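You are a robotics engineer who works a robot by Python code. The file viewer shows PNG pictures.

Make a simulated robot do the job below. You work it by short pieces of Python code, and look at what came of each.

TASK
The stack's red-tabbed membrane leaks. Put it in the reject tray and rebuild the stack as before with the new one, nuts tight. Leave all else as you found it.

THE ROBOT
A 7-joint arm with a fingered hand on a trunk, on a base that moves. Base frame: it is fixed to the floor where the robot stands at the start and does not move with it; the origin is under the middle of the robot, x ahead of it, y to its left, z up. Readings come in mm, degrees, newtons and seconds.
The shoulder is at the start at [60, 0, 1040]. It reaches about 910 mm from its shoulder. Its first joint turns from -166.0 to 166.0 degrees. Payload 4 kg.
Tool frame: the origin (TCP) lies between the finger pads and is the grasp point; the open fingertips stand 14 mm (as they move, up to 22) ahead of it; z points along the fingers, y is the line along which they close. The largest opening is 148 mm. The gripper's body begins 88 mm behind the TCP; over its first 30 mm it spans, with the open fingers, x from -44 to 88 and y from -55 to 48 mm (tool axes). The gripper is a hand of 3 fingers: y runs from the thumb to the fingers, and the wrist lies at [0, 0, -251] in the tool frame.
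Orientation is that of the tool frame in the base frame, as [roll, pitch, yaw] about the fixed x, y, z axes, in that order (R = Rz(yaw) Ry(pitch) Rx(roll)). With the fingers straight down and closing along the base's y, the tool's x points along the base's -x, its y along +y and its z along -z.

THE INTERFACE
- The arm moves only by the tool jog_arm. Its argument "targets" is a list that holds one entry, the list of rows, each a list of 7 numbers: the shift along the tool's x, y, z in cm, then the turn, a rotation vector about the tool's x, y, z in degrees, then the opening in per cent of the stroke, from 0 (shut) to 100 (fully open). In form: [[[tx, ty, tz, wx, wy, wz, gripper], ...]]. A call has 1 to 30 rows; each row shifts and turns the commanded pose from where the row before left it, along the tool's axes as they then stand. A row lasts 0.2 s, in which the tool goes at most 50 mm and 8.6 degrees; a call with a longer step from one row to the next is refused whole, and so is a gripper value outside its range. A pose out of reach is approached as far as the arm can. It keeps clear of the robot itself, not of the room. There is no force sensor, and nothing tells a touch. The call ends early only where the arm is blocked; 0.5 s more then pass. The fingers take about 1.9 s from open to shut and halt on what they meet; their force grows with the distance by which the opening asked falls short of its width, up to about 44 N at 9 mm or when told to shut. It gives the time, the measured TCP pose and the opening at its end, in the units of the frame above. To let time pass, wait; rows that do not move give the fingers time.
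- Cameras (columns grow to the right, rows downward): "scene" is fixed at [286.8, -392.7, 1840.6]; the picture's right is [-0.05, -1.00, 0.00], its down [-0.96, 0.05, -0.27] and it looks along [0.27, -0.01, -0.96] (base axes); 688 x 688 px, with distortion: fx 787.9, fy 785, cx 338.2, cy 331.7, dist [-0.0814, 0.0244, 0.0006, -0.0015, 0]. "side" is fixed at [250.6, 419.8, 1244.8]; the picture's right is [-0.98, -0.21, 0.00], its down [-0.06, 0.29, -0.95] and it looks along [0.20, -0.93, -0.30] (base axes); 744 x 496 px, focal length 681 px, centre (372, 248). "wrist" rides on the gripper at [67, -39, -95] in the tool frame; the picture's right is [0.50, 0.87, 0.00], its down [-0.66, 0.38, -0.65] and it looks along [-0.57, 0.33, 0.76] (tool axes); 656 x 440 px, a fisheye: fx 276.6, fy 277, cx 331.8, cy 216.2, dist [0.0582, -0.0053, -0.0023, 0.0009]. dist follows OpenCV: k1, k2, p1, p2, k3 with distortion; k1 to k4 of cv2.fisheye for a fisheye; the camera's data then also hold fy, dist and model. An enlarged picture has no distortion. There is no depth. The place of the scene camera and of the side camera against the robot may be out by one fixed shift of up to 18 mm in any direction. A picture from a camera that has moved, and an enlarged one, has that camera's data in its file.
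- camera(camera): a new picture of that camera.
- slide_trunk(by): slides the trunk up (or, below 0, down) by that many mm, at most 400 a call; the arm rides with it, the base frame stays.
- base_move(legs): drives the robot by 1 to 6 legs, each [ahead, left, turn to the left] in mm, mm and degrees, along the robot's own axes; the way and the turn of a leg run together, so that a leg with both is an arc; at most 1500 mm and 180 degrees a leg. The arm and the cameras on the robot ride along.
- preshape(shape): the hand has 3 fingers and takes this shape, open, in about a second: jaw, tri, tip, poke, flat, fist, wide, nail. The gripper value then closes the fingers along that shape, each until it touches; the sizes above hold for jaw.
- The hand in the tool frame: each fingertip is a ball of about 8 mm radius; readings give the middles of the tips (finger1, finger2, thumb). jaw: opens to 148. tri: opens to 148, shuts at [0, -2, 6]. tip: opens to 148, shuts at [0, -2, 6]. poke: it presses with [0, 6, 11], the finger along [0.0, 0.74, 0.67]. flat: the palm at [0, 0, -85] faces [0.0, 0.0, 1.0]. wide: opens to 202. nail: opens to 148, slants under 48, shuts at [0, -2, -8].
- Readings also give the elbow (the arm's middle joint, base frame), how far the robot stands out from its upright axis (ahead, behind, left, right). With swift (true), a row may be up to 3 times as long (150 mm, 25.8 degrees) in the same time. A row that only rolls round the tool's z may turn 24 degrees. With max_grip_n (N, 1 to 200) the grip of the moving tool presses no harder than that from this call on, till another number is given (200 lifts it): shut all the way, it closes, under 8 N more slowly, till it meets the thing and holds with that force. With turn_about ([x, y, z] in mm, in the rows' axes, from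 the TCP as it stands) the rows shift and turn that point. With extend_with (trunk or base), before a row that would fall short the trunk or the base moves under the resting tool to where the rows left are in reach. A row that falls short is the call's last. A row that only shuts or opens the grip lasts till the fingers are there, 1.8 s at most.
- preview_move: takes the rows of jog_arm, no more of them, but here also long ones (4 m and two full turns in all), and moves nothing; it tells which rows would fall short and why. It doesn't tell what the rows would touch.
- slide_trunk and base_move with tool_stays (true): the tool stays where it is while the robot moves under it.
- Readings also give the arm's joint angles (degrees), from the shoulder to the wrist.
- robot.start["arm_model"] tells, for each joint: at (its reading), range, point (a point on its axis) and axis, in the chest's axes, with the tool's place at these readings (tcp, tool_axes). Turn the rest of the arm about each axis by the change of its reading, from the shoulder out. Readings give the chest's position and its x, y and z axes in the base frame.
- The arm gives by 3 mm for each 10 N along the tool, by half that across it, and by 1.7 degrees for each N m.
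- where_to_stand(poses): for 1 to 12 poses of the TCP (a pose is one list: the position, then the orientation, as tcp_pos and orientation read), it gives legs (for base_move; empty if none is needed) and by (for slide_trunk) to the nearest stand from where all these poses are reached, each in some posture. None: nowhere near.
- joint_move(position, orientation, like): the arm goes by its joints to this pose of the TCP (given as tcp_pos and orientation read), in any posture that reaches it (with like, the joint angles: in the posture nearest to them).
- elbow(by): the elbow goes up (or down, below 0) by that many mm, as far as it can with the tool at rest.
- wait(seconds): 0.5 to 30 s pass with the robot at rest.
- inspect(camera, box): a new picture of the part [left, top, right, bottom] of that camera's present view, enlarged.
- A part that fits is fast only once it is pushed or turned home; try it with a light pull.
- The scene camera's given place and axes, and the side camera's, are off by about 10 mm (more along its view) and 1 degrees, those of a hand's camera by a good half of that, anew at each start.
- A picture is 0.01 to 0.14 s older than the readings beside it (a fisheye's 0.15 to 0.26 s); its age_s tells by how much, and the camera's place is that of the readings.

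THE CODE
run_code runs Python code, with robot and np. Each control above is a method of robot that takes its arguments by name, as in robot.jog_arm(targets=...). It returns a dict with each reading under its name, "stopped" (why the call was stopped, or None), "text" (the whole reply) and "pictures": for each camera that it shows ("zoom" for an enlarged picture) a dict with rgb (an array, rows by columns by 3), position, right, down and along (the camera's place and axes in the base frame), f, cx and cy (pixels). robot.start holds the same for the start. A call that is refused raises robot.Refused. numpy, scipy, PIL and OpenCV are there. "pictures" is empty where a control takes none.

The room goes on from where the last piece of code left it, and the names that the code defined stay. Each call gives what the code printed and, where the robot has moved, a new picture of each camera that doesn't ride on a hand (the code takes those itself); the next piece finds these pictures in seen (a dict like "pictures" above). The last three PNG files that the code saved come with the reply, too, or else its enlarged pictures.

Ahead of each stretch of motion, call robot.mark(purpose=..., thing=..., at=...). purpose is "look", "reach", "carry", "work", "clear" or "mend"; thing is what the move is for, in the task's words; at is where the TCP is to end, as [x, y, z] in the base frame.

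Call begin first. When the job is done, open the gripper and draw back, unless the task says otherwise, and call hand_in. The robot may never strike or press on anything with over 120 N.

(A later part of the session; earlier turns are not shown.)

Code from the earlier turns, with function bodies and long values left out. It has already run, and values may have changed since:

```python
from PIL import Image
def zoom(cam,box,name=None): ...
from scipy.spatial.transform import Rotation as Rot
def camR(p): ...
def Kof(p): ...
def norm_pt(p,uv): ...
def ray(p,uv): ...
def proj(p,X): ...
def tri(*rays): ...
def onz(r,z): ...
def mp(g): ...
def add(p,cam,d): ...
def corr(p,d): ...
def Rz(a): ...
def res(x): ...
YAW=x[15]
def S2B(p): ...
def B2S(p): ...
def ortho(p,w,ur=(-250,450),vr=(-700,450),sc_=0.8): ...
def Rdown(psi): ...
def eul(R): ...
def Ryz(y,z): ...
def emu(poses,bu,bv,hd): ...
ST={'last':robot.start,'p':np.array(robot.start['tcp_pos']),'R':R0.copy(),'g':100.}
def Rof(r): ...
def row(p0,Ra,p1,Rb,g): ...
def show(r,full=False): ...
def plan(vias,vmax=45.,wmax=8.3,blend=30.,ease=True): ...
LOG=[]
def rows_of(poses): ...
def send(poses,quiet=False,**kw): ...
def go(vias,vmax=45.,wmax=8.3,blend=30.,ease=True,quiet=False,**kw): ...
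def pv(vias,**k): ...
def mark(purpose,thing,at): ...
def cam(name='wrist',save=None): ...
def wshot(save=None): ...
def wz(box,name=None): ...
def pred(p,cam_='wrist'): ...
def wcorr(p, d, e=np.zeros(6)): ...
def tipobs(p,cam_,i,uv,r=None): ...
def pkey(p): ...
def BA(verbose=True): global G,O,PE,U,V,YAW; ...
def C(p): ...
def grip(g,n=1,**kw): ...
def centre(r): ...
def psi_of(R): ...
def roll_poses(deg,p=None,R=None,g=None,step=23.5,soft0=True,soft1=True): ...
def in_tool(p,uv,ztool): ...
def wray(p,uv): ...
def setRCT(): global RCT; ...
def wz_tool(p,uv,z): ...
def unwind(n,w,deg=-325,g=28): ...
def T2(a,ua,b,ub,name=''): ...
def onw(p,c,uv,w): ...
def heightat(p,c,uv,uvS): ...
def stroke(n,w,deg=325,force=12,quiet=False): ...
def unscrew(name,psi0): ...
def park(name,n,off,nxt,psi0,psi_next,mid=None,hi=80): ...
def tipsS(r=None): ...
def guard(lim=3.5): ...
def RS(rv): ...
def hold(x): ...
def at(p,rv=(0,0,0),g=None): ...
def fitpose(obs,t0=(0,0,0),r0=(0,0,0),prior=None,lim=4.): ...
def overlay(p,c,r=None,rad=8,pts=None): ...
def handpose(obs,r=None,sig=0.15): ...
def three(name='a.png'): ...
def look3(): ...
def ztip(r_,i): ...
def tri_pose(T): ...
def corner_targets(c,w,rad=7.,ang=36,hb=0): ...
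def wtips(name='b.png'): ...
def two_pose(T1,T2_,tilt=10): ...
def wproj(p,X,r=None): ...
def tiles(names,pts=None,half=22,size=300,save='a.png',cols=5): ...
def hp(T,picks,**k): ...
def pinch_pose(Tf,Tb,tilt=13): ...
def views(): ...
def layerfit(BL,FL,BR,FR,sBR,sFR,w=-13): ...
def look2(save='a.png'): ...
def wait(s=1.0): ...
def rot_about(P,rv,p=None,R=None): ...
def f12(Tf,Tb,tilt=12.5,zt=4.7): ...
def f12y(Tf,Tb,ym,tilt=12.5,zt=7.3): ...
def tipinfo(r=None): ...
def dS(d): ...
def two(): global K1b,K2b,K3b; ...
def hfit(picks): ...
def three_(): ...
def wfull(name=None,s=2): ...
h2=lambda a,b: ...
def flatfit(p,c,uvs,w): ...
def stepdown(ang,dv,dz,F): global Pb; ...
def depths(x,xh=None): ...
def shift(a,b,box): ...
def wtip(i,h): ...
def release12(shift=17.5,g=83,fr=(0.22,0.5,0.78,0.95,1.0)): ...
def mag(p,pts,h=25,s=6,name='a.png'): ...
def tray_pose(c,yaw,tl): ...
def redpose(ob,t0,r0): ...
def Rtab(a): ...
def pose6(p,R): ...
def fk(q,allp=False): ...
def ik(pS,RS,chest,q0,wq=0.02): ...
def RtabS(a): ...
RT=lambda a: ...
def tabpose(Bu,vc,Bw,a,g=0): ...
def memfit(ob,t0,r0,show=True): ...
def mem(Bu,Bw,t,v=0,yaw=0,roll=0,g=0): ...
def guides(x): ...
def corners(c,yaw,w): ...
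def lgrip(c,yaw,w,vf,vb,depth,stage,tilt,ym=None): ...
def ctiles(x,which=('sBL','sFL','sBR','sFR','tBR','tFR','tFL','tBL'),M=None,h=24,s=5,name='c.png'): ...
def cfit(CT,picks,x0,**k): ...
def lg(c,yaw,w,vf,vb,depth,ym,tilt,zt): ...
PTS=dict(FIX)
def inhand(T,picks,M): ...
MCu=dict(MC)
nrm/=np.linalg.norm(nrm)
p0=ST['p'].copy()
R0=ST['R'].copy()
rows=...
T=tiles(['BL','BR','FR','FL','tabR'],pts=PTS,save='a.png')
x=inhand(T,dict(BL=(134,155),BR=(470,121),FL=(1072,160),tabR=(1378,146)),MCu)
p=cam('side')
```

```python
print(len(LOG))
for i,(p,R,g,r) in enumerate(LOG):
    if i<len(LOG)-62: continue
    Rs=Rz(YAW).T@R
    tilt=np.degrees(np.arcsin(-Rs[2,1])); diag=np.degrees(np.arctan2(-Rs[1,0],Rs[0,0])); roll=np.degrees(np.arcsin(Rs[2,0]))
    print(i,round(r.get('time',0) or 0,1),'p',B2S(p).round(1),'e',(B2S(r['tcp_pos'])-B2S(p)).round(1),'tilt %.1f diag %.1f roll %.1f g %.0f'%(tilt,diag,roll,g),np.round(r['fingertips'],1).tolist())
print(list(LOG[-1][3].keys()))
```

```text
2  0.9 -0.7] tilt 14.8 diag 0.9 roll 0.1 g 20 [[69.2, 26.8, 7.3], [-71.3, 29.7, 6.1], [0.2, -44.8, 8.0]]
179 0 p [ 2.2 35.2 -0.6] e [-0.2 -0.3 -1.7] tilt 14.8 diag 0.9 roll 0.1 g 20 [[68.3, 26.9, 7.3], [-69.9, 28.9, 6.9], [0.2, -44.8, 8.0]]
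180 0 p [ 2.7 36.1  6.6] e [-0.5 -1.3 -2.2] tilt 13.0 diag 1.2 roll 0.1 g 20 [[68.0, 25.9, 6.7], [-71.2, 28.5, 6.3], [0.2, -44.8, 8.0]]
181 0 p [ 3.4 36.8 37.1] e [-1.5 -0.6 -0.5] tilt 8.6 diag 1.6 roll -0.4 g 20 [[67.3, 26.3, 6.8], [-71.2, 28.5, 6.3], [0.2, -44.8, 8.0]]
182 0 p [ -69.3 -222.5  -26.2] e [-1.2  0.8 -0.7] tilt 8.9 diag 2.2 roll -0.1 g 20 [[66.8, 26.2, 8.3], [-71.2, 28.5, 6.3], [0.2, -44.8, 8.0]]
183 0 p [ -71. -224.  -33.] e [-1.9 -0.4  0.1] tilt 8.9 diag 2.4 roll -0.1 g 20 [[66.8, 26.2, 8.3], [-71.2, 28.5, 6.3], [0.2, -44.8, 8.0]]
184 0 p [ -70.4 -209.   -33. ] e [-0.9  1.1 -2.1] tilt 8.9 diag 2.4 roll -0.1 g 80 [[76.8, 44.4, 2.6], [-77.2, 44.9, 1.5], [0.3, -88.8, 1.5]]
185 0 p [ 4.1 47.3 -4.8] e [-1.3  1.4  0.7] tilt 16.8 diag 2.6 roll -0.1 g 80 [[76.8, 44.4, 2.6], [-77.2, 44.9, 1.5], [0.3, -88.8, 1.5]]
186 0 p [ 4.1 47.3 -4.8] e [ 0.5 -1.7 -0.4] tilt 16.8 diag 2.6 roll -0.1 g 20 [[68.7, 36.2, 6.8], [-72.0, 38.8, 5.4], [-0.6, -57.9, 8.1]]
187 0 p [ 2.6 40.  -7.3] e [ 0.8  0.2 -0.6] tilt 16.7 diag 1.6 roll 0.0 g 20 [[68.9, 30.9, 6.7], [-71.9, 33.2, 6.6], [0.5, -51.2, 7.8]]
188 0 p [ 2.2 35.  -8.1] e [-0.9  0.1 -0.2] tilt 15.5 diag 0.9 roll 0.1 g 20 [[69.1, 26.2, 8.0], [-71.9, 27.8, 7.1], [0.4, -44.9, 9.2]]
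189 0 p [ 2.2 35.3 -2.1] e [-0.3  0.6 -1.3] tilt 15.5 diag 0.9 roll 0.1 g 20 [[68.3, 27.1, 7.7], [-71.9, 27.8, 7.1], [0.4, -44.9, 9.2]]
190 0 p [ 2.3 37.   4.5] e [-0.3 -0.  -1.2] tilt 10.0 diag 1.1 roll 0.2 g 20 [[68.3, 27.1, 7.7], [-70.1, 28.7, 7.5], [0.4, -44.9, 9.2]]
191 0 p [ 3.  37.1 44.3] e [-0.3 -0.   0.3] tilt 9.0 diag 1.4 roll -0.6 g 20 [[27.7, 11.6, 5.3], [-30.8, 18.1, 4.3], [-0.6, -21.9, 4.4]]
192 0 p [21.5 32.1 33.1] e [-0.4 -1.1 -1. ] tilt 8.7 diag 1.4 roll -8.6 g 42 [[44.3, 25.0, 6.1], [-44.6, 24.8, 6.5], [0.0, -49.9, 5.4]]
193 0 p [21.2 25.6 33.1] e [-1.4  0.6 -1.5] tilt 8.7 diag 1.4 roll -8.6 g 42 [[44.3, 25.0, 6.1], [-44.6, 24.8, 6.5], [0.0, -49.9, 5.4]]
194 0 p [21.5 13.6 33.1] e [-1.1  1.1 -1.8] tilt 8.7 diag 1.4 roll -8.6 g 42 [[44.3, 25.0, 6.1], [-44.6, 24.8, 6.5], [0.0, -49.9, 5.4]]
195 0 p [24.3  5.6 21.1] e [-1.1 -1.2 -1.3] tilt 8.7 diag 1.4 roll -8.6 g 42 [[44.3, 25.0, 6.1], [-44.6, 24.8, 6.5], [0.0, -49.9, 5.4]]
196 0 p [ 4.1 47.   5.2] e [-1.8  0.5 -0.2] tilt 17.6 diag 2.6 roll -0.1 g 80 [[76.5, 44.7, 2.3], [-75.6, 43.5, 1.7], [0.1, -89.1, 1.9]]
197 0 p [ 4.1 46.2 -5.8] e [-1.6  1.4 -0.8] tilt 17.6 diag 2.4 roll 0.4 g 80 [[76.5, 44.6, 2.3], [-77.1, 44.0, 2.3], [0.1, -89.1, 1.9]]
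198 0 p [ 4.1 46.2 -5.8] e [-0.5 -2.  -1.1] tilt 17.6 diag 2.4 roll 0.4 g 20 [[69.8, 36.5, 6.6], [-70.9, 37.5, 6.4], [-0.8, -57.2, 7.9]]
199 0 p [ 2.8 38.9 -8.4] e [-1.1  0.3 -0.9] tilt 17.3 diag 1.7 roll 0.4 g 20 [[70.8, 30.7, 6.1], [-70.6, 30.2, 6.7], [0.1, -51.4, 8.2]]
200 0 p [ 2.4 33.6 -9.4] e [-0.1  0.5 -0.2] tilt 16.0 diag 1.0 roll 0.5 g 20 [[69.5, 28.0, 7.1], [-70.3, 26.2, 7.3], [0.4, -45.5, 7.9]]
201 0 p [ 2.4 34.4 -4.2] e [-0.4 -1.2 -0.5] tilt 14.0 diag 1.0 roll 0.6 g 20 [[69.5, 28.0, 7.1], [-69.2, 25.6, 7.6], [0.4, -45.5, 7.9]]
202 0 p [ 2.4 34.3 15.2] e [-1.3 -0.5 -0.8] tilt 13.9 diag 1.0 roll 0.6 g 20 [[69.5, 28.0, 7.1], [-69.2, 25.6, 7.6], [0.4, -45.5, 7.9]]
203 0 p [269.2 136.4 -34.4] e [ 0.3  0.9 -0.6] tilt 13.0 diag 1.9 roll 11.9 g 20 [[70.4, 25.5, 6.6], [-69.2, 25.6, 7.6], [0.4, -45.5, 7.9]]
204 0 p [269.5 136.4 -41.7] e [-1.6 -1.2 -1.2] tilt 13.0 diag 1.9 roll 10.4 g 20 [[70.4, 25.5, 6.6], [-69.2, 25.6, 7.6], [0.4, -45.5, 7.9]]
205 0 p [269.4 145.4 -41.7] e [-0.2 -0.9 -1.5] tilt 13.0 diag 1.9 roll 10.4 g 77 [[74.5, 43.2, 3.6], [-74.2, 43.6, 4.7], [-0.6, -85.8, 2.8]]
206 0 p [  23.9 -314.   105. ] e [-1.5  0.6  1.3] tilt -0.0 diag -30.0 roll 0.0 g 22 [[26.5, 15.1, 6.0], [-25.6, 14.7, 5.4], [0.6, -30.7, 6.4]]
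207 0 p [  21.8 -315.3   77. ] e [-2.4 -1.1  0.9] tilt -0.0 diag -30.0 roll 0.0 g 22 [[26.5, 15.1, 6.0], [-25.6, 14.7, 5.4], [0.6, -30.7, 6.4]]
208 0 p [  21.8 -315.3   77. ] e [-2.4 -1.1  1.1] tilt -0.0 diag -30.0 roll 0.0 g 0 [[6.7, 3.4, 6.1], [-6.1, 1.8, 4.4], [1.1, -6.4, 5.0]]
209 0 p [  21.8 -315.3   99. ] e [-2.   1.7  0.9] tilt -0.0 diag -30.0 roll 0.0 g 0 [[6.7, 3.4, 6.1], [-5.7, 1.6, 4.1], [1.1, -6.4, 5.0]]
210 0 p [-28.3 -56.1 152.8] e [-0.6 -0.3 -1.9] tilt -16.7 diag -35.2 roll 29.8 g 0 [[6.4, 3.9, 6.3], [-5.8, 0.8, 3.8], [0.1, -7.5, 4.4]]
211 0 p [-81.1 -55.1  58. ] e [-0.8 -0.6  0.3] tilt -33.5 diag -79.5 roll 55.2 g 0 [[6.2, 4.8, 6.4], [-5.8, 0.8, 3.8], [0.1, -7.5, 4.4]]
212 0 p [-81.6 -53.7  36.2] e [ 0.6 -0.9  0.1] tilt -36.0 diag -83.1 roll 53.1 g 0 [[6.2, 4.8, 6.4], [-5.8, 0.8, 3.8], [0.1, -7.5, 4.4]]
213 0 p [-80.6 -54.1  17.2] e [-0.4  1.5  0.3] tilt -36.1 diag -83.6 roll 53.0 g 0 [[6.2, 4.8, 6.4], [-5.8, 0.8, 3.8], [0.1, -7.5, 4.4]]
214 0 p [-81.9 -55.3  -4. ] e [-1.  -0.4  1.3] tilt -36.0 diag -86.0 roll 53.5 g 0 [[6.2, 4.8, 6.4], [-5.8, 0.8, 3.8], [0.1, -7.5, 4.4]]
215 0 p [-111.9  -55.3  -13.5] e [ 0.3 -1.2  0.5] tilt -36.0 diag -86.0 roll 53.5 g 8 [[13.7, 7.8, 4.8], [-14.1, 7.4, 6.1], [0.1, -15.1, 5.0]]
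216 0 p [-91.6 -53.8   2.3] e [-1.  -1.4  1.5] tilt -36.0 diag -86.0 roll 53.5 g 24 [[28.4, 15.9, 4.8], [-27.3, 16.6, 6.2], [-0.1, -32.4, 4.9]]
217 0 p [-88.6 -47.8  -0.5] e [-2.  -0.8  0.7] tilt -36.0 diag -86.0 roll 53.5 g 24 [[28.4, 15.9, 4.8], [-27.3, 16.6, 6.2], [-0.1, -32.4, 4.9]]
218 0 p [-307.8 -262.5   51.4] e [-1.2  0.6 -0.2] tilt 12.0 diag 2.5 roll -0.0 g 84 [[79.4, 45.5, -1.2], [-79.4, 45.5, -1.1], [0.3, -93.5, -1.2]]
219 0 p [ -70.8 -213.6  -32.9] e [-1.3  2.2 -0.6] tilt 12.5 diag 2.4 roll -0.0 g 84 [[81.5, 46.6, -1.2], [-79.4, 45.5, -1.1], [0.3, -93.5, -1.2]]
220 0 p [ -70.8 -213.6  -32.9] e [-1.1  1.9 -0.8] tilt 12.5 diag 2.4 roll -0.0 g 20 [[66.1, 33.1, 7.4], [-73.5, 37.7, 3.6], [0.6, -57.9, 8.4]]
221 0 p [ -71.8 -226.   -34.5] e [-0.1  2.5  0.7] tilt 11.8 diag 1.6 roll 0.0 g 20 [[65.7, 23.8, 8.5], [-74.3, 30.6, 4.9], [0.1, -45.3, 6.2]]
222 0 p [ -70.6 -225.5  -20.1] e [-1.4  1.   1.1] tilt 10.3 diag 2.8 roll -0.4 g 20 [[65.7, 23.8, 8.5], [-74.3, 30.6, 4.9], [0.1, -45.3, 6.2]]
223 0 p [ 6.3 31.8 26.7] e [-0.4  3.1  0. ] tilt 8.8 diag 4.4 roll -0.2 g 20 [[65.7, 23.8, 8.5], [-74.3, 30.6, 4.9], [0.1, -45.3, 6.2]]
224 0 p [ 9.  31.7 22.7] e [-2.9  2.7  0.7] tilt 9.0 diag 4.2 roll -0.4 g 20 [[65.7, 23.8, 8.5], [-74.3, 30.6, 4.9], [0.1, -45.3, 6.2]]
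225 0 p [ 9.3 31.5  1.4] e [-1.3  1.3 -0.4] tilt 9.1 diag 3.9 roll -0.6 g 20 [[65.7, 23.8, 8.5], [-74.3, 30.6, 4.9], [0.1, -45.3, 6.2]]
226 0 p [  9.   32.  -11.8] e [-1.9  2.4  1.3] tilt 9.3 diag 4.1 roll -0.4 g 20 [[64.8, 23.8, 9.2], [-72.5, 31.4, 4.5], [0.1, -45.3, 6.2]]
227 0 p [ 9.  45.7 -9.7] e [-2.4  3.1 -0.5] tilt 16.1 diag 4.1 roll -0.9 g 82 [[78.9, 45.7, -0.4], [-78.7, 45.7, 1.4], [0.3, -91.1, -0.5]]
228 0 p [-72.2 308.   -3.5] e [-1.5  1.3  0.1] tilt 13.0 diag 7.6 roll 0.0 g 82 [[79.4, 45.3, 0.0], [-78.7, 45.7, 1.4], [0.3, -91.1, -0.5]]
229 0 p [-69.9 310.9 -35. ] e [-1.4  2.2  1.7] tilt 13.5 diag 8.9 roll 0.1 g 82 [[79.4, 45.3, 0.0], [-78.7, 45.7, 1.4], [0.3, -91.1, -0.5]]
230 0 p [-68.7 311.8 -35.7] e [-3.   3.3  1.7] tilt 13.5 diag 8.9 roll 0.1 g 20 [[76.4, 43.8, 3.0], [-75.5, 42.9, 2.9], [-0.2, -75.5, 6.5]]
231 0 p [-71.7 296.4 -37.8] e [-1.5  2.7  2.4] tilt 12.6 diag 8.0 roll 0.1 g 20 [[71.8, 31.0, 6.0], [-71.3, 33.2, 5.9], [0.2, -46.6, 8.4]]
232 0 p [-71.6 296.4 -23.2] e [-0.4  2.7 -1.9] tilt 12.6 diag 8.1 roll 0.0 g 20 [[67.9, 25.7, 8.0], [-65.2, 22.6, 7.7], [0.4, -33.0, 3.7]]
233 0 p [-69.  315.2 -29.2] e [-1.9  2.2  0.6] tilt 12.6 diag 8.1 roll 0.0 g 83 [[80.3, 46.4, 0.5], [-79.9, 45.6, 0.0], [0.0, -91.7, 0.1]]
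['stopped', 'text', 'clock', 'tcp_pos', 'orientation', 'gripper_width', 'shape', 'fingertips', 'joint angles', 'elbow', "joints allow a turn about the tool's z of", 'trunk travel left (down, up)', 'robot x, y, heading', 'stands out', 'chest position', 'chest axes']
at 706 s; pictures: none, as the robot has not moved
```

```python
def showlog(a,b):
    for i,(p,R,g,r) in enumerate(LOG):
        if i<a or i>=b: continue
        Rs=Rz(YAW).T@R
        tilt=np.degrees(np.arcsin(-Rs[2,1])); diag=np.degrees(np.arctan2(-Rs[1,0],Rs[0,0])); roll=np.degrees(np.arcsin(Rs[2,0]))
        print(i,'p',B2S(p).round(1),'e',(B2S(r['tcp_pos'])-B2S(p)).round(1),'t%.1f d%.1f r%.1f g%.0f'%(tilt,diag,roll,g),np.round(r['fingertips'],1).tolist())
showlog(105,179)
```

```text
-80.6, 4.5]]
114 p [ 7.9 51.8 10.8] e [-0.6 -0.2 -2.7] t-5.5 d-108.4 r9.5 g6 [[16.7, 10.6, 2.5], [-64.6, 39.5, 7.1], [0.0, -78.2, 5.4]]
115 p [ 6.9 51.8  6.8] e [-3.   0.6 -1.3] t-9.4 d-109.0 r8.2 g6 [[16.6, 9.6, 3.1], [-64.5, 41.2, 7.0], [0.0, -78.2, 5.4]]
116 p [ 6.9 51.8  6.8] e [ 0.6 -0.2 -1.2] t-9.4 d-109.0 r8.2 g86 [[81.4, 46.4, -2.6], [-83.4, 48.2, -3.1], [-0.8, -94.6, -2.3]]
117 p [10.4 49.2  8.6] e [-0.6  1.1 -2.2] t12.5 d14.5 r-0.0 g86 [[81.4, 46.4, -2.6], [-81.4, 47.4, -2.9], [-0.8, -94.6, -2.3]]
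118 p [12.6 48.  -0.8] e [-1.4  0.8 -1.9] t12.5 d14.5 r-0.0 g86 [[81.4, 46.4, -2.6], [-81.4, 47.4, -2.9], [-0.8, -94.6, -2.3]]
119 p [12.6 48.  -0.8] e [-1.5 -4.2 -1.7] t12.5 d14.5 r-0.0 g20 [[66.0, 16.9, 8.2], [-72.6, 33.2, 6.2], [0.3, -21.8, 1.9]]
120 p [ 5.  42.9 -0.8] e [ 0.2  1.5 -0.9] t12.5 d7.3 r0.2 g20 [[69.7, 24.3, 7.0], [-70.9, 30.1, 6.6], [0.4, -46.6, 7.2]]
121 p [ 5.  42.9 -0.8] e [ 0.   1.3 -0.9] t12.5 d7.3 r0.2 g32 [[70.6, 26.3, 7.2], [-70.0, 28.5, 6.8], [-0.4, -47.3, 7.7]]
122 p [ 4.1 40.2 -0.8] e [-0.5 -0.1 -2.5] t12.5 d7.3 r0.2 g32 [[69.9, 19.1, 7.2], [-69.0, 23.2, 8.3], [-0.6, -29.2, 5.4]]
123 p [ 4.1 40.2 -0.8] e [ 0.3  0.5 -1.8] t12.5 d7.3 r0.2 g85 [[82.1, 46.4, -0.9], [-82.1, 47.8, -2.6], [0.3, -92.6, -1.2]]
124 p [ 8.4 54.5 -1.7] e [-0.1 -0.1 -2.3] t11.0 d8.9 r0.0 g85 [[82.1, 46.4, -0.9], [-80.1, 47.0, -1.6], [0.3, -92.6, -1.2]]
125 p [ 9.  56.5 -1.4] e [-1.1 -1.2 -1.1] t11.0 d8.9 r0.0 g26 [[68.0, 36.1, 7.3], [-73.7, 41.2, 4.1], [0.2, -57.7, 8.5]]
126 p [ 9.  56.5 -1.4] e [-1.4  0.4 -2.1] t11.0 d8.9 r0.0 g82 [[79.1, 44.6, 1.1], [-77.9, 44.6, 1.2], [0.2, -90.5, 1.8]]
127 p [ 9.8 52.2 -2.8] e [ 0.9 -0.3 -1.1] t13.0 d11.1 r0.0 g82 [[79.1, 44.6, 1.1], [-77.9, 44.6, 1.2], [0.2, -90.5, 1.8]]
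128 p [ 9.8 52.2 -2.8] e [ 0.7 -1.4  0.8] t13.0 d11.1 r0.0 g20 [[69.8, 37.6, 6.6], [-74.7, 40.3, 3.9], [-0.1, -58.3, 8.1]]
129 p [ 6.7 42.8 -2.7] e [ 0.5 -0.2 -1.7] t13.0 d9.9 r-0.0 g20 [[69.0, 31.5, 7.0], [-73.1, 32.3, 6.1], [0.5, -52.3, 8.1]]
130 p [ 5.6 36.4 -3.4] e [ 0.   1.6 -0.3] t13.0 d9.9 r-0.0 g20 [[70.6, 24.1, 8.1], [-71.5, 26.8, 6.4], [-0.3, -41.2, 6.8]]
131 p [ 6.2 36.9  3.8] e [-0.3  0.5 -1.4] t11.0 d9.9 r-0.0 g20 [[69.2, 24.1, 8.1], [-71.5, 26.8, 6.4], [-0.3, -41.2, 6.8]]
132 p [ 6.9 37.1 30.1] e [ 0.3  1.2 -0. ] t10.5 d10.0 r-0.0 g20 [[69.2, 24.1, 8.1], [-71.5, 26.8, 6.4], [-0.3, -41.2, 6.8]]
133 p [ 93.3 297.3 -26.5] e [ 0.7  0.8 -1.5] t10.6 d9.9 r0.2 g20 [[69.2, 24.1, 8.1], [-71.5, 26.8, 6.4], [-0.3, -41.2, 6.8]]
134 p [ 93.3 297.3 -30.1] e [ 0.2  1.  -1.9] t10.6 d9.9 r0.2 g20 [[69.2, 24.1, 8.1], [-71.5, 26.8, 6.4], [-0.3, -41.2, 6.8]]
135 p [ 96.3 314.5 -30.1] e [-0.7  0.3 -1.8] t10.6 d9.9 r0.2 g83 [[78.3, 46.3, 0.6], [-78.7, 45.6, 0.1], [0.6, -92.1, -0.7]]
136 p [ 9.1 51.9  6.5] e [-1.9  0.2 -0.4] t15.0 d11.4 r0.0 g83 [[78.3, 46.3, 0.6], [-78.7, 45.6, 0.1], [0.6, -92.1, -0.7]]
137 p [ 9.7 52.3 -5.7] e [-1.3 -0.5 -1.2] t15.0 d11.4 r0.0 g83 [[78.3, 46.3, 0.6], [-78.7, 45.6, 0.1], [0.6, -92.1, -0.7]]
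138 p [ 9.7 52.3 -5.7] e [-1.1 -2.1 -2. ] t15.0 d11.4 r0.0 g20 [[71.1, 37.1, 6.5], [-73.2, 40.6, 5.2], [-0.5, -58.0, 8.3]]
139 p [ 6.7 42.6 -6.3] e [-0.5  1.5 -0.4] t14.6 d9.9 r-0.0 g20 [[70.8, 29.8, 6.6], [-71.8, 33.2, 5.5], [0.2, -51.2, 8.9]]
140 p [ 5.6 36.6 -7.4] e [ 0.1  0.3 -1.5] t14.2 d9.9 r-0.0 g20 [[70.3, 23.2, 8.8], [-72.1, 27.4, 6.4], [0.3, -41.3, 7.7]]
141 p [ 6.  37.2 -0.5] e [ 0.3  1.1 -1.2] t11.6 d9.9 r-0.0 g20 [[68.9, 23.9, 8.4], [-70.9, 27.3, 6.5], [0.3, -41.3, 7.7]]
142 p [ 6.5 38.3  2.3] e [-1.2 -0.1 -0.6] t9.2 d9.8 r0.7 g20 [[62.0, 19.5, 9.2], [-61.8, 25.1, 8.7], [0.9, -33.1, 4.5]]
143 p [ 8.  49.3  8.3] e [-0.3  1.1 -0.8] t9.2 d9.8 r0.7 g83 [[79.2, 45.4, 1.0], [-79.4, 45.6, -0.1], [0.5, -92.1, 0.0]]
144 p [10.  52.3  7.1] e [-0.9 -0.3 -1.4] t16.7 d11.5 r-0.0 g83 [[79.2, 45.4, 1.0], [-79.4, 45.6, -0.1], [0.5, -92.1, 0.0]]
145 p [ 9.8 52.  -7.4] e [ 0.1  0.  -0.9] t16.7 d11.5 r0.0 g83 [[79.2, 45.4, 1.0], [-79.4, 45.6, -0.1], [0.5, -92.1, 0.0]]
146 p [ 9.8 52.  -7.4] e [-0.5 -0.1 -0.6] t16.7 d11.5 r0.0 g20 [[72.6, 38.7, 4.9], [-73.3, 40.0, 3.6], [-0.1, -58.8, 7.8]]
147 p [ 7.3 42.6 -9.1] e [-1.   0.7  0.5] t16.5 d10.4 r0.0 g20 [[70.7, 32.3, 5.5], [-72.2, 32.9, 6.4], [-0.1, -51.0, 7.9]]
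148 p [ 6.2 36.5 -9.8] e [-0.9  1.5  0. ] t16.3 d10.4 r0.0 g20 [[69.8, 25.7, 5.4], [-71.6, 27.4, 6.0], [-0.7, -39.6, 7.0]]
149 p [ 6.8 37.  -3.4] e [-0.2  0.7 -1.5] t14.8 d10.4 r0.0 g20 [[69.9, 26.7, 6.5], [-71.6, 27.4, 6.0], [-0.7, -39.6, 7.0]]
150 p [ 6.7 37.2 -4.2] e [-1.2  2.  -2.8] t12.2 d9.9 r-0.0 g20 [[69.8, 25.5, 7.0], [-71.6, 27.4, 6.0], [-0.7, -39.6, 7.0]]
151 p [ 5.  32.5 -3.2] e [-1.6  1.2 -2.9] t13.7 d9.7 r-0.0 g20 [[70.1, 18.7, 7.2], [-69.9, 21.6, 7.3], [-0.1, -30.3, 4.7]]
152 p [ 4.9 33.   6.5] e [-2.1  0.7 -2.3] t13.1 d9.5 r0.3 g20 [[62.8, 15.3, 9.0], [-65.5, 17.6, 5.7], [0.1, -18.1, -1.1]]
153 p [ 5.4 38.   4.7] e [-1.7 -0.8 -2.2] t13.4 d9.5 r2.0 g20 [[63.7, 16.8, 6.4], [-64.0, 19.1, 4.2], [1.0, -20.1, -0.8]]
154 p [ 6.1 44.   3. ] e [-1.8 -0.6 -0.9] t13.7 d9.5 r3.7 g20 [[63.4, 22.7, 6.1], [-64.5, 25.0, 3.9], [0.1, -28.7, 1.6]]
155 p [ 7.7 53.   4. ] e [-1.6  1.5  0.3] t13.7 d9.5 r3.7 g68 [[67.0, 38.1, 6.4], [-68.8, 42.1, 6.0], [0.3, -77.7, 6.2]]
156 p [ 8.7 54.   5. ] e [-0.3  0.5 -1.6] t13.7 d9.5 r3.7 g83 [[79.2, 46.5, 0.5], [-78.5, 45.7, -0.1], [-0.2, -91.8, -0.8]]
157 p [10.4 52.6 -6.9] e [-1.2  0.3 -0.4] t15.3 d11.1 r-1.6 g83 [[79.2, 46.5, 0.5], [-78.5, 45.7, -0.1], [-0.2, -91.8, -0.8]]
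158 p [10.4 52.6 -6.9] e [-0.7 -2.   0.4] t15.3 d11.1 r-1.6 g20 [[71.9, 38.0, 5.5], [-72.3, 39.0, 5.6], [0.0, -55.0, 7.7]]
159 p [ 8.  42.6 -7.6] e [-0.7  1.5 -0.5] t14.8 d10.1 r-1.7 g20 [[71.7, 29.9, 5.8], [-71.1, 32.8, 7.5], [0.2, -48.2, 6.5]]
160 p [ 7.1 37.8 -9.7] e [-0.1  1.6  0.3] t11.7 d10.1 r-1.7 g20 [[70.7, 24.6, 7.2], [-70.1, 26.1, 7.0], [-0.3, -38.2, 5.6]]
161 p [ 6.7 38.3 -0.7] e [-1.   1.4 -3.3] t11.7 d9.8 r-1.7 g20 [[70.7, 24.6, 7.2], [-70.1, 26.1, 7.0], [0.1, -37.9, 5.1]]
162 p [ 6.8 38.1  6.3] e [-0.1  0.6 -2.7] t11.7 d9.4 r-1.7 g20 [[70.7, 24.6, 7.2], [-70.0, 26.7, 7.6], [0.1, -37.9, 5.1]]
163 p [ 6.5 38.3 12.6] e [-0.8  1.7 -1.6] t9.6 d8.7 r-1.7 g20 [[70.7, 24.6, 7.2], [-70.0, 26.7, 7.6], [0.1, -37.9, 5.1]]
164 p [ 5.5 38.  34.1] e [-0.6  1.1 -1.2] t9.2 d8.1 r-1.6 g20 [[70.7, 24.6, 7.2], [-70.0, 26.7, 7.6], [0.1, -37.9, 5.1]]
165 p [-72.4 298.5 -29.6] e [ 0.   0.8 -2.4] t9.2 d7.9 r-1.8 g20 [[70.7, 24.6, 7.2], [-70.0, 24.8, 8.6], [0.1, -37.9, 5.1]]
166 p [-72.4 298.5 -33.1] e [-1.1 -0.3 -2.2] t9.2 d7.9 r-1.8 g20 [[71.1, 25.1, 6.7], [-70.0, 24.8, 8.6], [0.1, -37.9, 5.1]]
167 p [-69.9 315.8 -33.1] e [ 0.6  0.7 -2.6] t9.2 d7.9 r-1.8 g83 [[80.2, 45.7, 0.3], [-80.0, 47.9, -0.5], [-0.3, -92.3, 0.5]]
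168 p [ 4.1 47.5 -6.7] e [-1.5  1.4 -1.5] t16.0 d2.8 r-0.3 g83 [[80.2, 45.7, 0.3], [-78.6, 45.7, -0.5], [-0.3, -92.3, 0.5]]
169 p [ 4.7 48.2 -7.1] e [-0.3 -1.1 -2.1] t16.0 d2.8 r0.1 g20 [[70.4, 36.9, 6.7], [-71.9, 40.1, 4.6], [-0.2, -58.3, 7.8]]
170 p [ 4.3 47.9 -5.4] e [-0.8 -1.5 -0.5] t16.0 d2.8 r0.2 g20 [[70.8, 38.3, 6.2], [-71.7, 40.2, 5.8], [-0.2, -59.4, 7.5]]
171 p [ 3.4 38.8 -7.7] e [-0.4  0.5 -0.2] t15.5 d2.0 r-0.2 g20 [[70.0, 32.4, 7.2], [-71.3, 33.5, 6.1], [0.9, -52.4, 8.1]]
172 p [ 3.2 34.2 -8.9] e [ 0.2  0.4 -1.4] t14.8 d2.0 r-0.2 g20 [[69.4, 26.8, 8.0], [-70.7, 28.8, 6.8], [0.0, -44.0, 6.1]]
173 p [ 3.2 34.8 -2.1] e [-0.9  0.  -1. ] t10.2 d1.4 r-0.3 g20 [[68.9, 26.2, 8.2], [-70.7, 28.8, 6.8], [0.0, -44.0, 6.1]]
174 p [ 3.2 34.2 -8.3] e [-0.1  0.5 -0.3] t14.8 d2.0 r-0.2 g20 [[68.8, 26.9, 7.6], [-70.7, 28.8, 6.8], [0.0, -44.0, 6.1]]
175 p [ 4.2 47.8 -4.2] e [-1.9  0.  -1.1] t15.5 d2.8 r-0.2 g81 [[77.8, 44.8, 1.7], [-77.1, 44.4, 0.9], [0.0, -90.4, 0.8]]
176 p [ 4.2 47.8 -4.2] e [-0.8 -1.1 -2.2] t15.5 d2.8 r-0.2 g20 [[68.5, 36.8, 6.0], [-72.2, 39.2, 4.8], [0.5, -58.3, 7.6]]
177 p [ 2.7 40.4 -6.2] e [-0.6  0.  -2.5] t15.3 d1.6 r0.0 g20 [[68.8, 30.7, 7.3], [-71.2, 33.5, 5.2], [0.4, -50.8, 8.1]]
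178 p [ 2.2 35.2 -6.6] e [ 0.2  0.9 -0.7] t14.8 d0.9 r0.1 g20 [[69.2, 26.8, 7.3], [-71.3, 29.7, 6.1], [0.2, -44.8, 8.0]]
at 706 s; pictures: none, as the robot has not moved
```

```python
XP=x.copy()
def pl(m,x=None):
    x=XP if x is None else x
    return x[:3]+Rot.from_rotvec(np.radians(x[3:])).as_matrix()@np.array(m,float)
E=np.array([-1.7,2.0,0.9])
def gp(vf,vb,ym,tilt,df=6.8,db=6.8,du=0.):
    p,R=f12y(pl((-70.5+du,vf,-df)),pl((70.5+du,vb,-db)),ym,tilt); return S2B(p-E),R
p1,R1=gp(28,9,42,15.5)
print(B2S(p1))
mark('mend','copper collector',p1)
go([(p1+np.array([0,0,3.5]),R1,82),(p1,R1,82)],vmax=6,wmax=2,blend=3)
depths(XP); tipinfo()
P=corners(XP[:2],XP[5],XP[2]); P['tabR']=pl(MCu['tabR'])
T=tiles(['BL','BR','FL','tabR'],pts=P)
wfull('w.png')
```

```text
[-64.69 314.02 -31.55]
t 706.8 tcp [587.2, 78.1, 910.3] S [-67.06 315.38 -30.9 ] ori [-164.6, -0.2, -23.9] w 164.9 stopped None
   tips [[79.0, 46.3, -0.4], [-79.1, 46.0, 1.5], [0.3, -91.5, 1.2]] q [-32.9, 21.9, 4.5, 109.5, 15.0, 38.5, 122.8]
   err S [-2.37  1.35  0.65] ang [-0.11 -0.11 -0.03]
tips in plate frame [[76.8, 1.1, -0.5], [-79.8, 23.1, -2.6], [16.6, 143.8, 34.0]]
corners w [-41.9, -42.2, -42.4, -42.1]
tool [[79.0, 46.3, -0.4], [-79.1, 46.0, 1.5], [0.3, -91.5, 1.2]] lat -0.6 -0.3 rad 91.6 91.5
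BL [152. 157.]
BR [438. 145.]
FL [756. 149.]
tabR [1048.  146.]
at 707 s; pictures: scene, side, a.png, w.png
```

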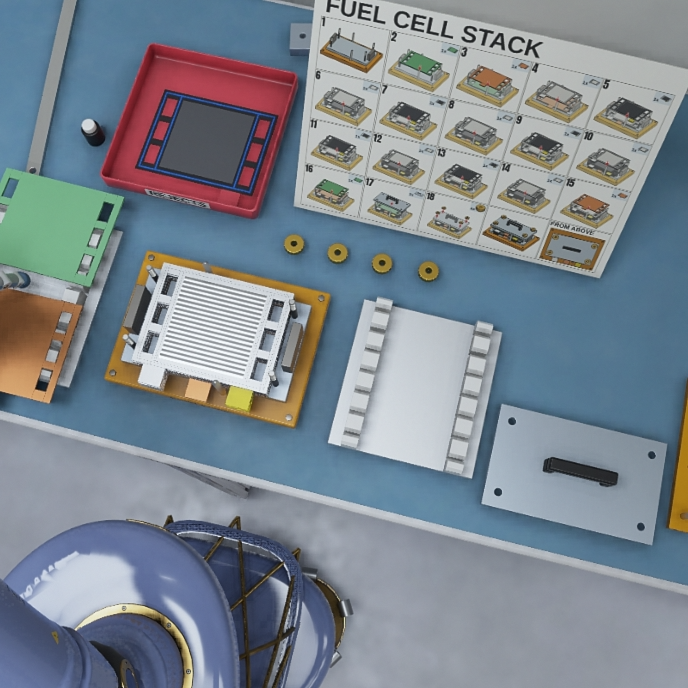

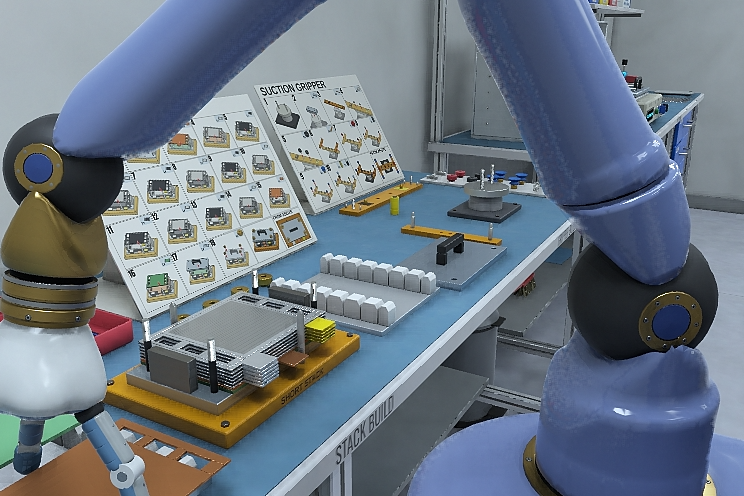

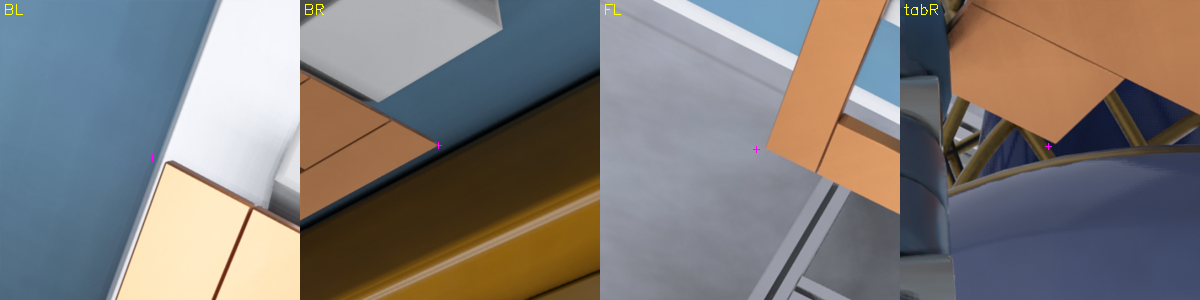

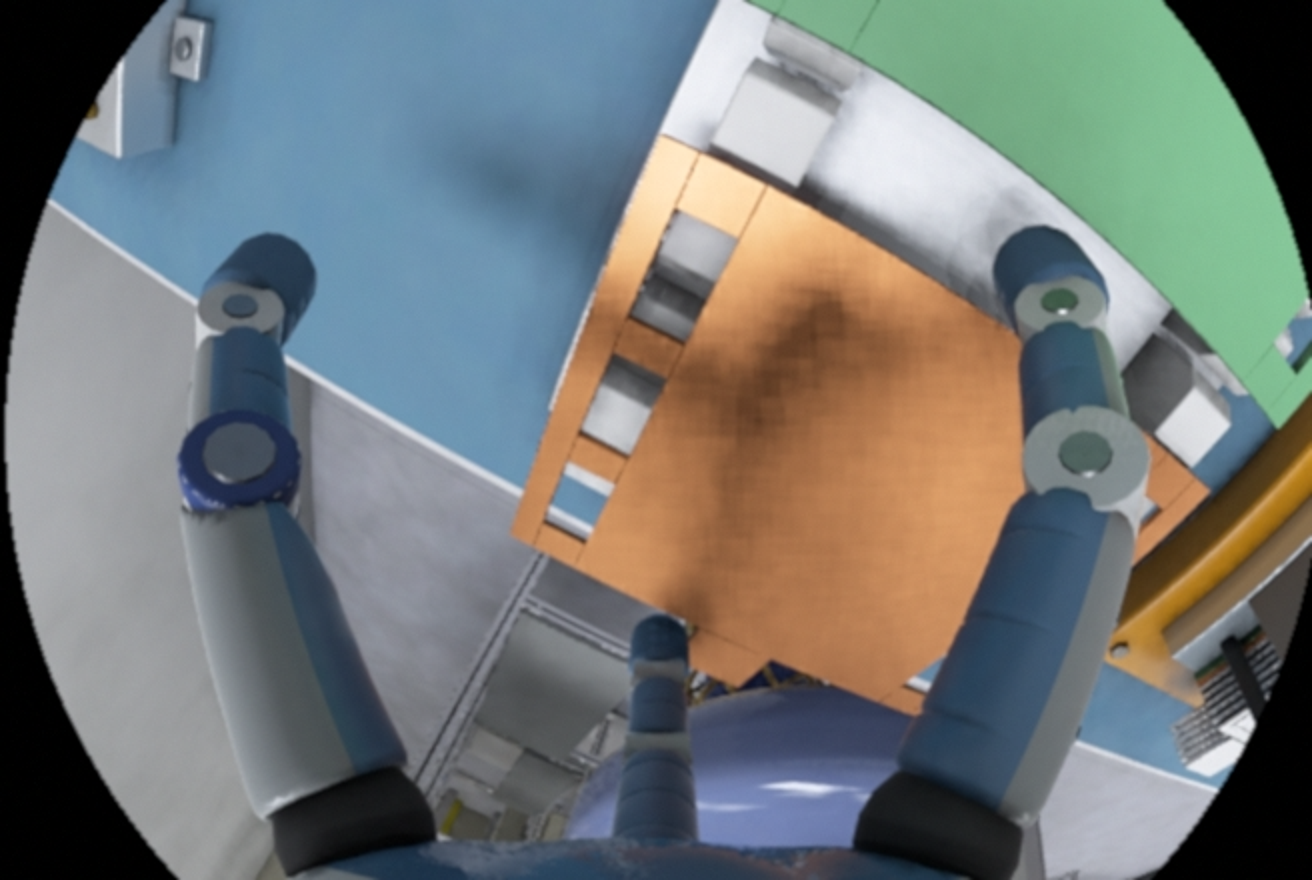

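```python
XP=inhand(T,dict(BL=(165,163),BR=(438,146),FL=(767,149),tabR=(1056,143)),MCu)
```

```text
plate (by reading) [-70.62 257.97 -43.09   0.21  -0.26   0.93] res [ 0.5  0.9  0.8 -1.  -0.9 -0.3 -0.9 -0.3]
tips in plate frame [[76.8, 2.4, 0.2], [-79.7, 24.4, -1.5], [16.7, 145.2, 34.7]]
corners w [-42.5, -43.1, -43.7, -43.1]
at 707 s; pictures: none, as the robot has not moved
```

```python
p=ST['p']+dS([1.5,0,-1.0])
send([(p,ST['R'],82),(p,ST['R'],20)],max_grip_n=10)
depths(XP); tipinfo()
P=corners(XP[:2],XP[5],XP[2]); P['tabR']=pl(MCu['tabR'])
T=tiles(['BL','BR','FL','tabR'],pts=P)
wfull('w.png')
```

```text
t 712.0 tcp [588.9, 77.9, 909.1] S [-65.38 315.69 -32.1 ] ori [-164.6, -0.3, -23.8] w 136.0 stopped None
   tips [[70.0, 34.8, 7.8], [-73.2, 37.9, 4.4], [0.0, -57.9, 8.6]] q [-32.8, 22.2, 4.4, 109.3, 15.0, 38.5, 122.7]
   err S [-2.19  1.66  0.45] ang [-0.13 -0.21  0.07]
tips in plate frame [[71.5, 17.1, -5.8], [-71.0, 32.2, -3.5], [13.9, 115.3, 17.6]]
corners w [-42.5, -43.1, -43.7, -43.1]
tool [[70.0, 34.8, 7.8], [-73.2, 37.9, 4.4], [0.0, -57.9, 8.6]] lat 4.9 3.8 rad 78.0 82.3
BL [152. 159.]
BR [438. 144.]
FL [757. 149.]
tabR [1049.  145.]
at 713 s; pictures: scene, side, a.png, w.png
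```

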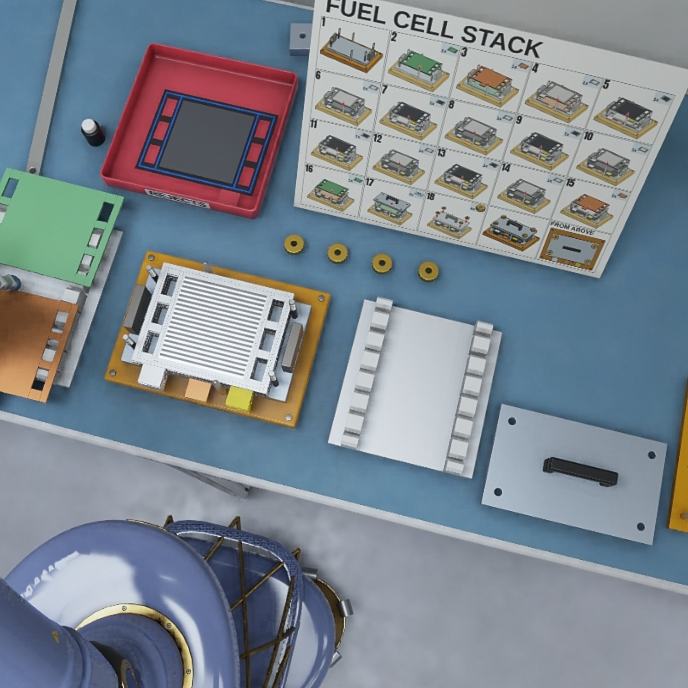

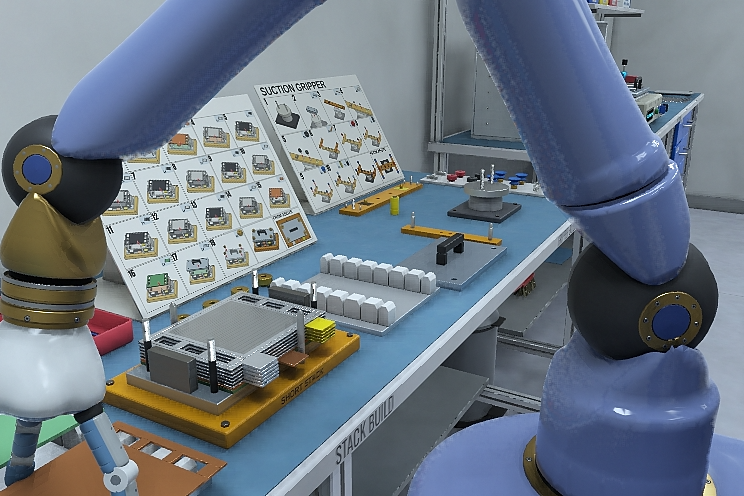

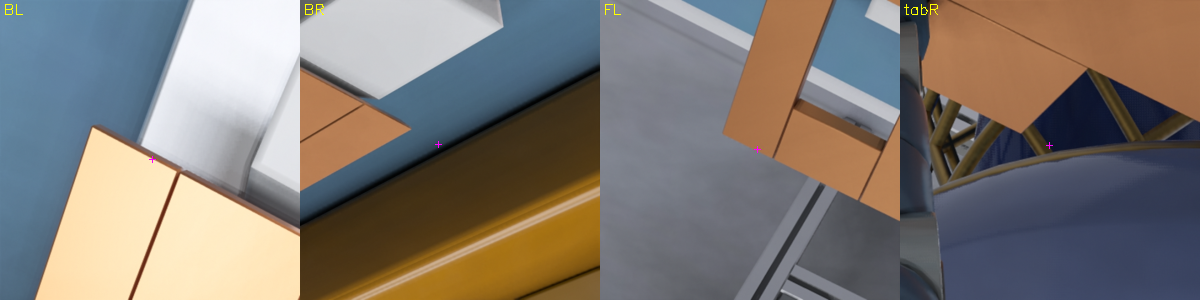

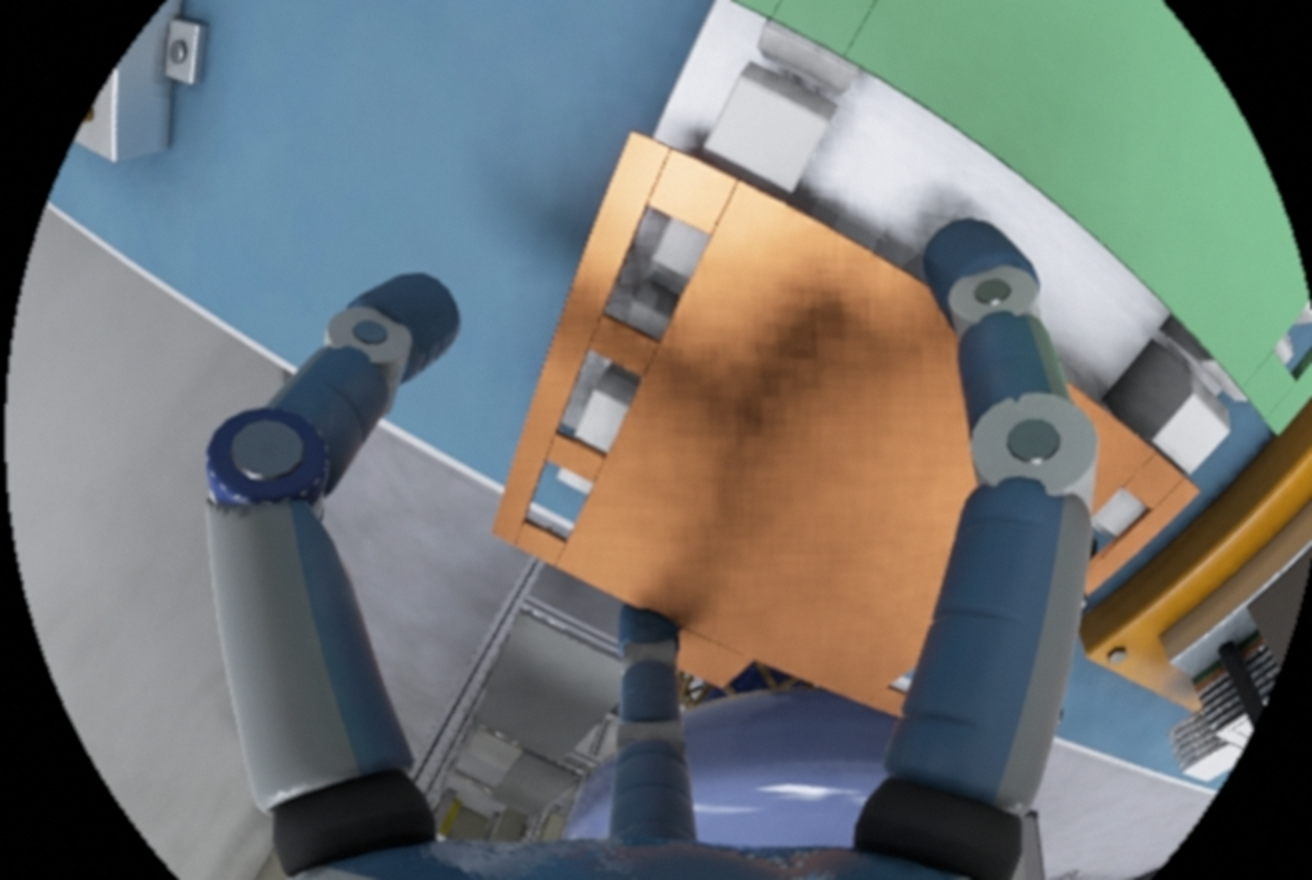

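```python
XP=inhand(T,dict(BL=(92,127),BR=(411,129),FL=(723,132),tabR=(1021,133)),MCu)
```

```text
plate (by reading) [-70.51 263.86 -42.73  -0.01  -0.19   1.01] res [ 0.1  0.1  0.3 -0.4  0.4  0.4 -1.  -0.2]
tips in plate frame [[71.3, 11.2, -6.0], [-71.2, 26.4, -3.8], [13.8, 109.3, 17.7]]
corners w [-42.5, -42.5, -42.9, -43.0]
at 713 s; pictures: none, as the robot has not moved
```

```python
XT=XP.copy(); XT[1]-=2.5
def gp(vf,vb,ym,tilt,df=6.8,db=6.8,du=0.,x=None):
    p,R=f12y(pl((-70.5+du,vf,-df),x),pl((70.5+du,vb,-db),x),ym,tilt); return S2B(p-E),R
E=np.array([-1.9,2.0,0.7])
p2,R2=gp(26.4,10.5,31.5,15.5,x=XT)
XT[1]-=1.5
p3,R3=gp(26.2,10.5,25.5,15.0,x=XT)
print(B2S(ST['p']),B2S(p2),B2S(p3))
go([(p2,R2,20)],vmax=3.5,wmax=1,max_grip_n=16); tipinfo()
send(plan([(p3,R3,20)],2.5,1)+[(p3,R3,20)]*4,max_grip_n=23); tipinfo()
P=corners(XT[:2],XT[5],XT[2]); P['tabR']=pl(MCu['tabR'],XT)
T=tiles(['BL','BR','FL','tabR'],pts=P)
wfull('w.png')
```

```text
[-63.19 314.02 -32.55] [-66.27 306.09 -34.78] [-66.83 298.85 -36.58]
t 716.7 tcp [584.7, 72.5, 908.2] S [-67.8  309.29 -33.  ] ori [-164.7, -0.5, -22.5] w 130.3 stopped None
   tips [[68.6, 28.5, 7.7], [-71.9, 31.1, 6.0], [-0.2, -51.0, 7.3]] q [-31.8, 21.5, 4.8, 110.6, 15.2, 38.2, 120.4]
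   err S [-1.53  3.2   1.78] ang [-0.23 -0.29  0.07]
tool [[68.6, 28.5, 7.7], [-71.9, 31.1, 6.0], [-0.2, -51.0, 7.3]] lat 9.6 9.0 rad 73.7 77.8
t 718.6 tcp [581.3, 65.6, 906.3] S [-69.02 301.69 -34.9 ] ori [-165.0, -0.3, -22.6] w 123.7 stopped None
   tips [[68.5, 23.6, 8.7], [-72.3, 26.0, 5.5], [-0.2, -41.5, 7.3]] q [-31.3, 21.3, 4.7, 111.3, 15.3, 38.3, 119.7]
   err S [-2.18  2.84  1.68] ang [-0.01 -0.11 -0.11]
tool [[68.5, 23.6, 8.7], [-72.3, 26.0, 5.5], [-0.2, -41.5, 7.3]] lat 13.8 13.6 rad 71.1 75.6
BL [157. 158.]
BR [435. 143.]
FL [758. 147.]
tabR [1052.  150.]
at 720 s; pictures: scene, side, a.png, w.png
```

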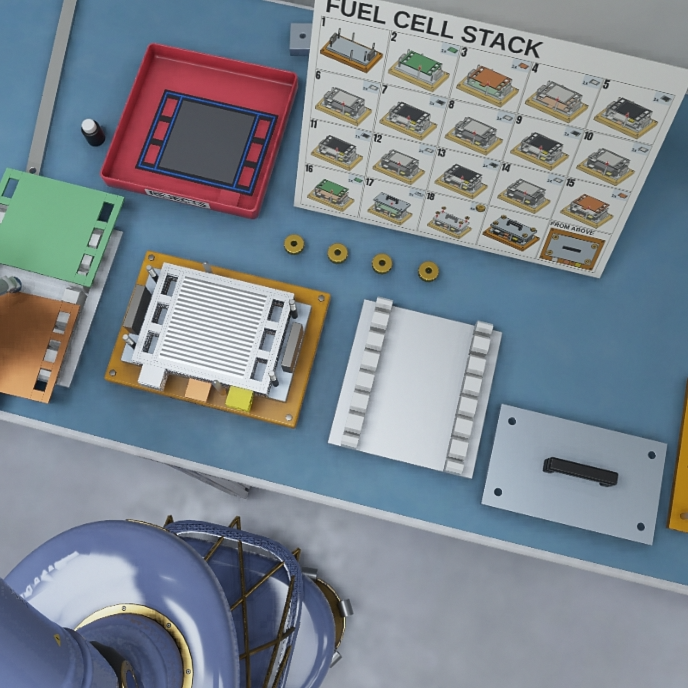

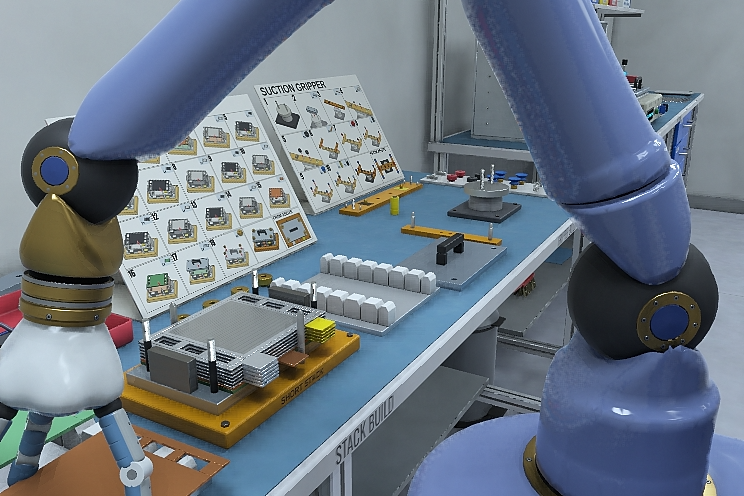

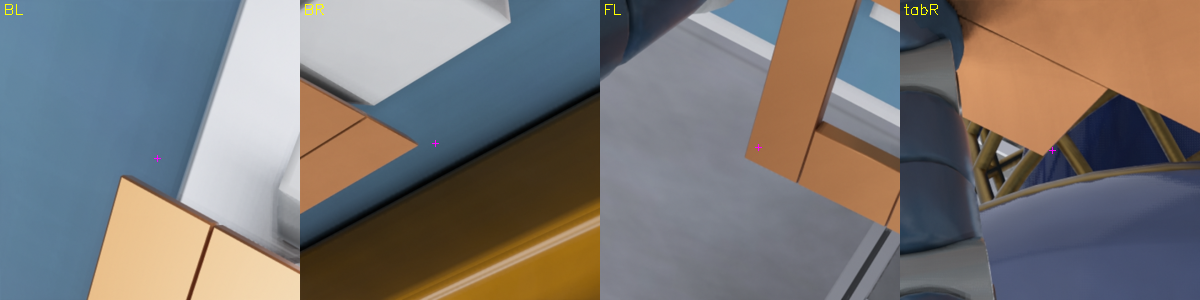

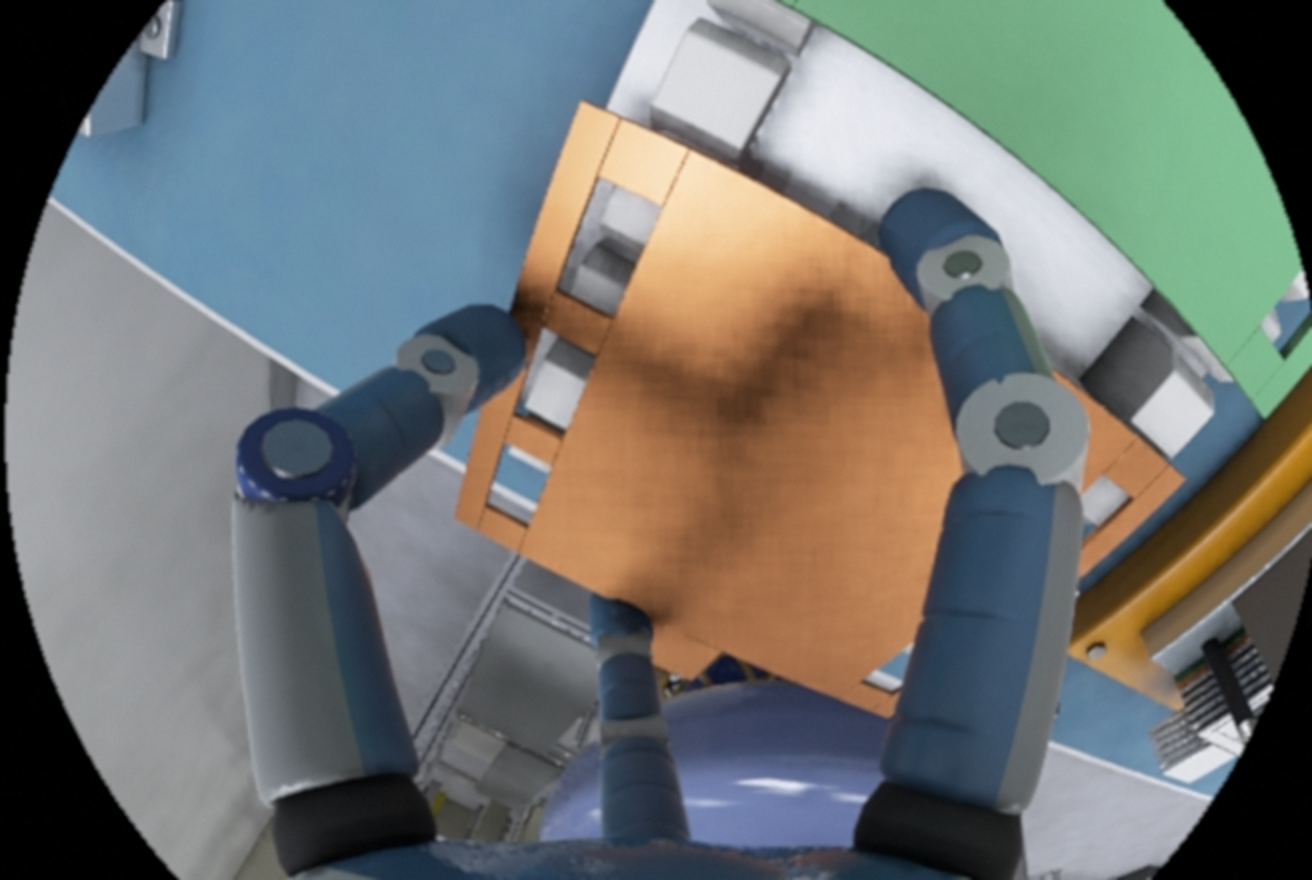

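```python
XP=inhand(T,dict(BL=(121,177),BR=(417,146),FL=(745,157),tabR=(1044,155)),MCu)
```

```text
plate (by reading) [-72.36 261.33 -41.97   0.36  -0.34   1.42] res [ 0.3  0.3  0.6 -0.6  0.2  0.6 -1.4 -0.6]
tips in plate frame [[69.9, 11.6, -7.6], [-70.2, 25.4, -5.1], [9.2, 82.0, 10.2]]
corners w [-41.1, -42.1, -42.9, -41.8]
at 720 s; pictures: none, as the robot has not moved
```

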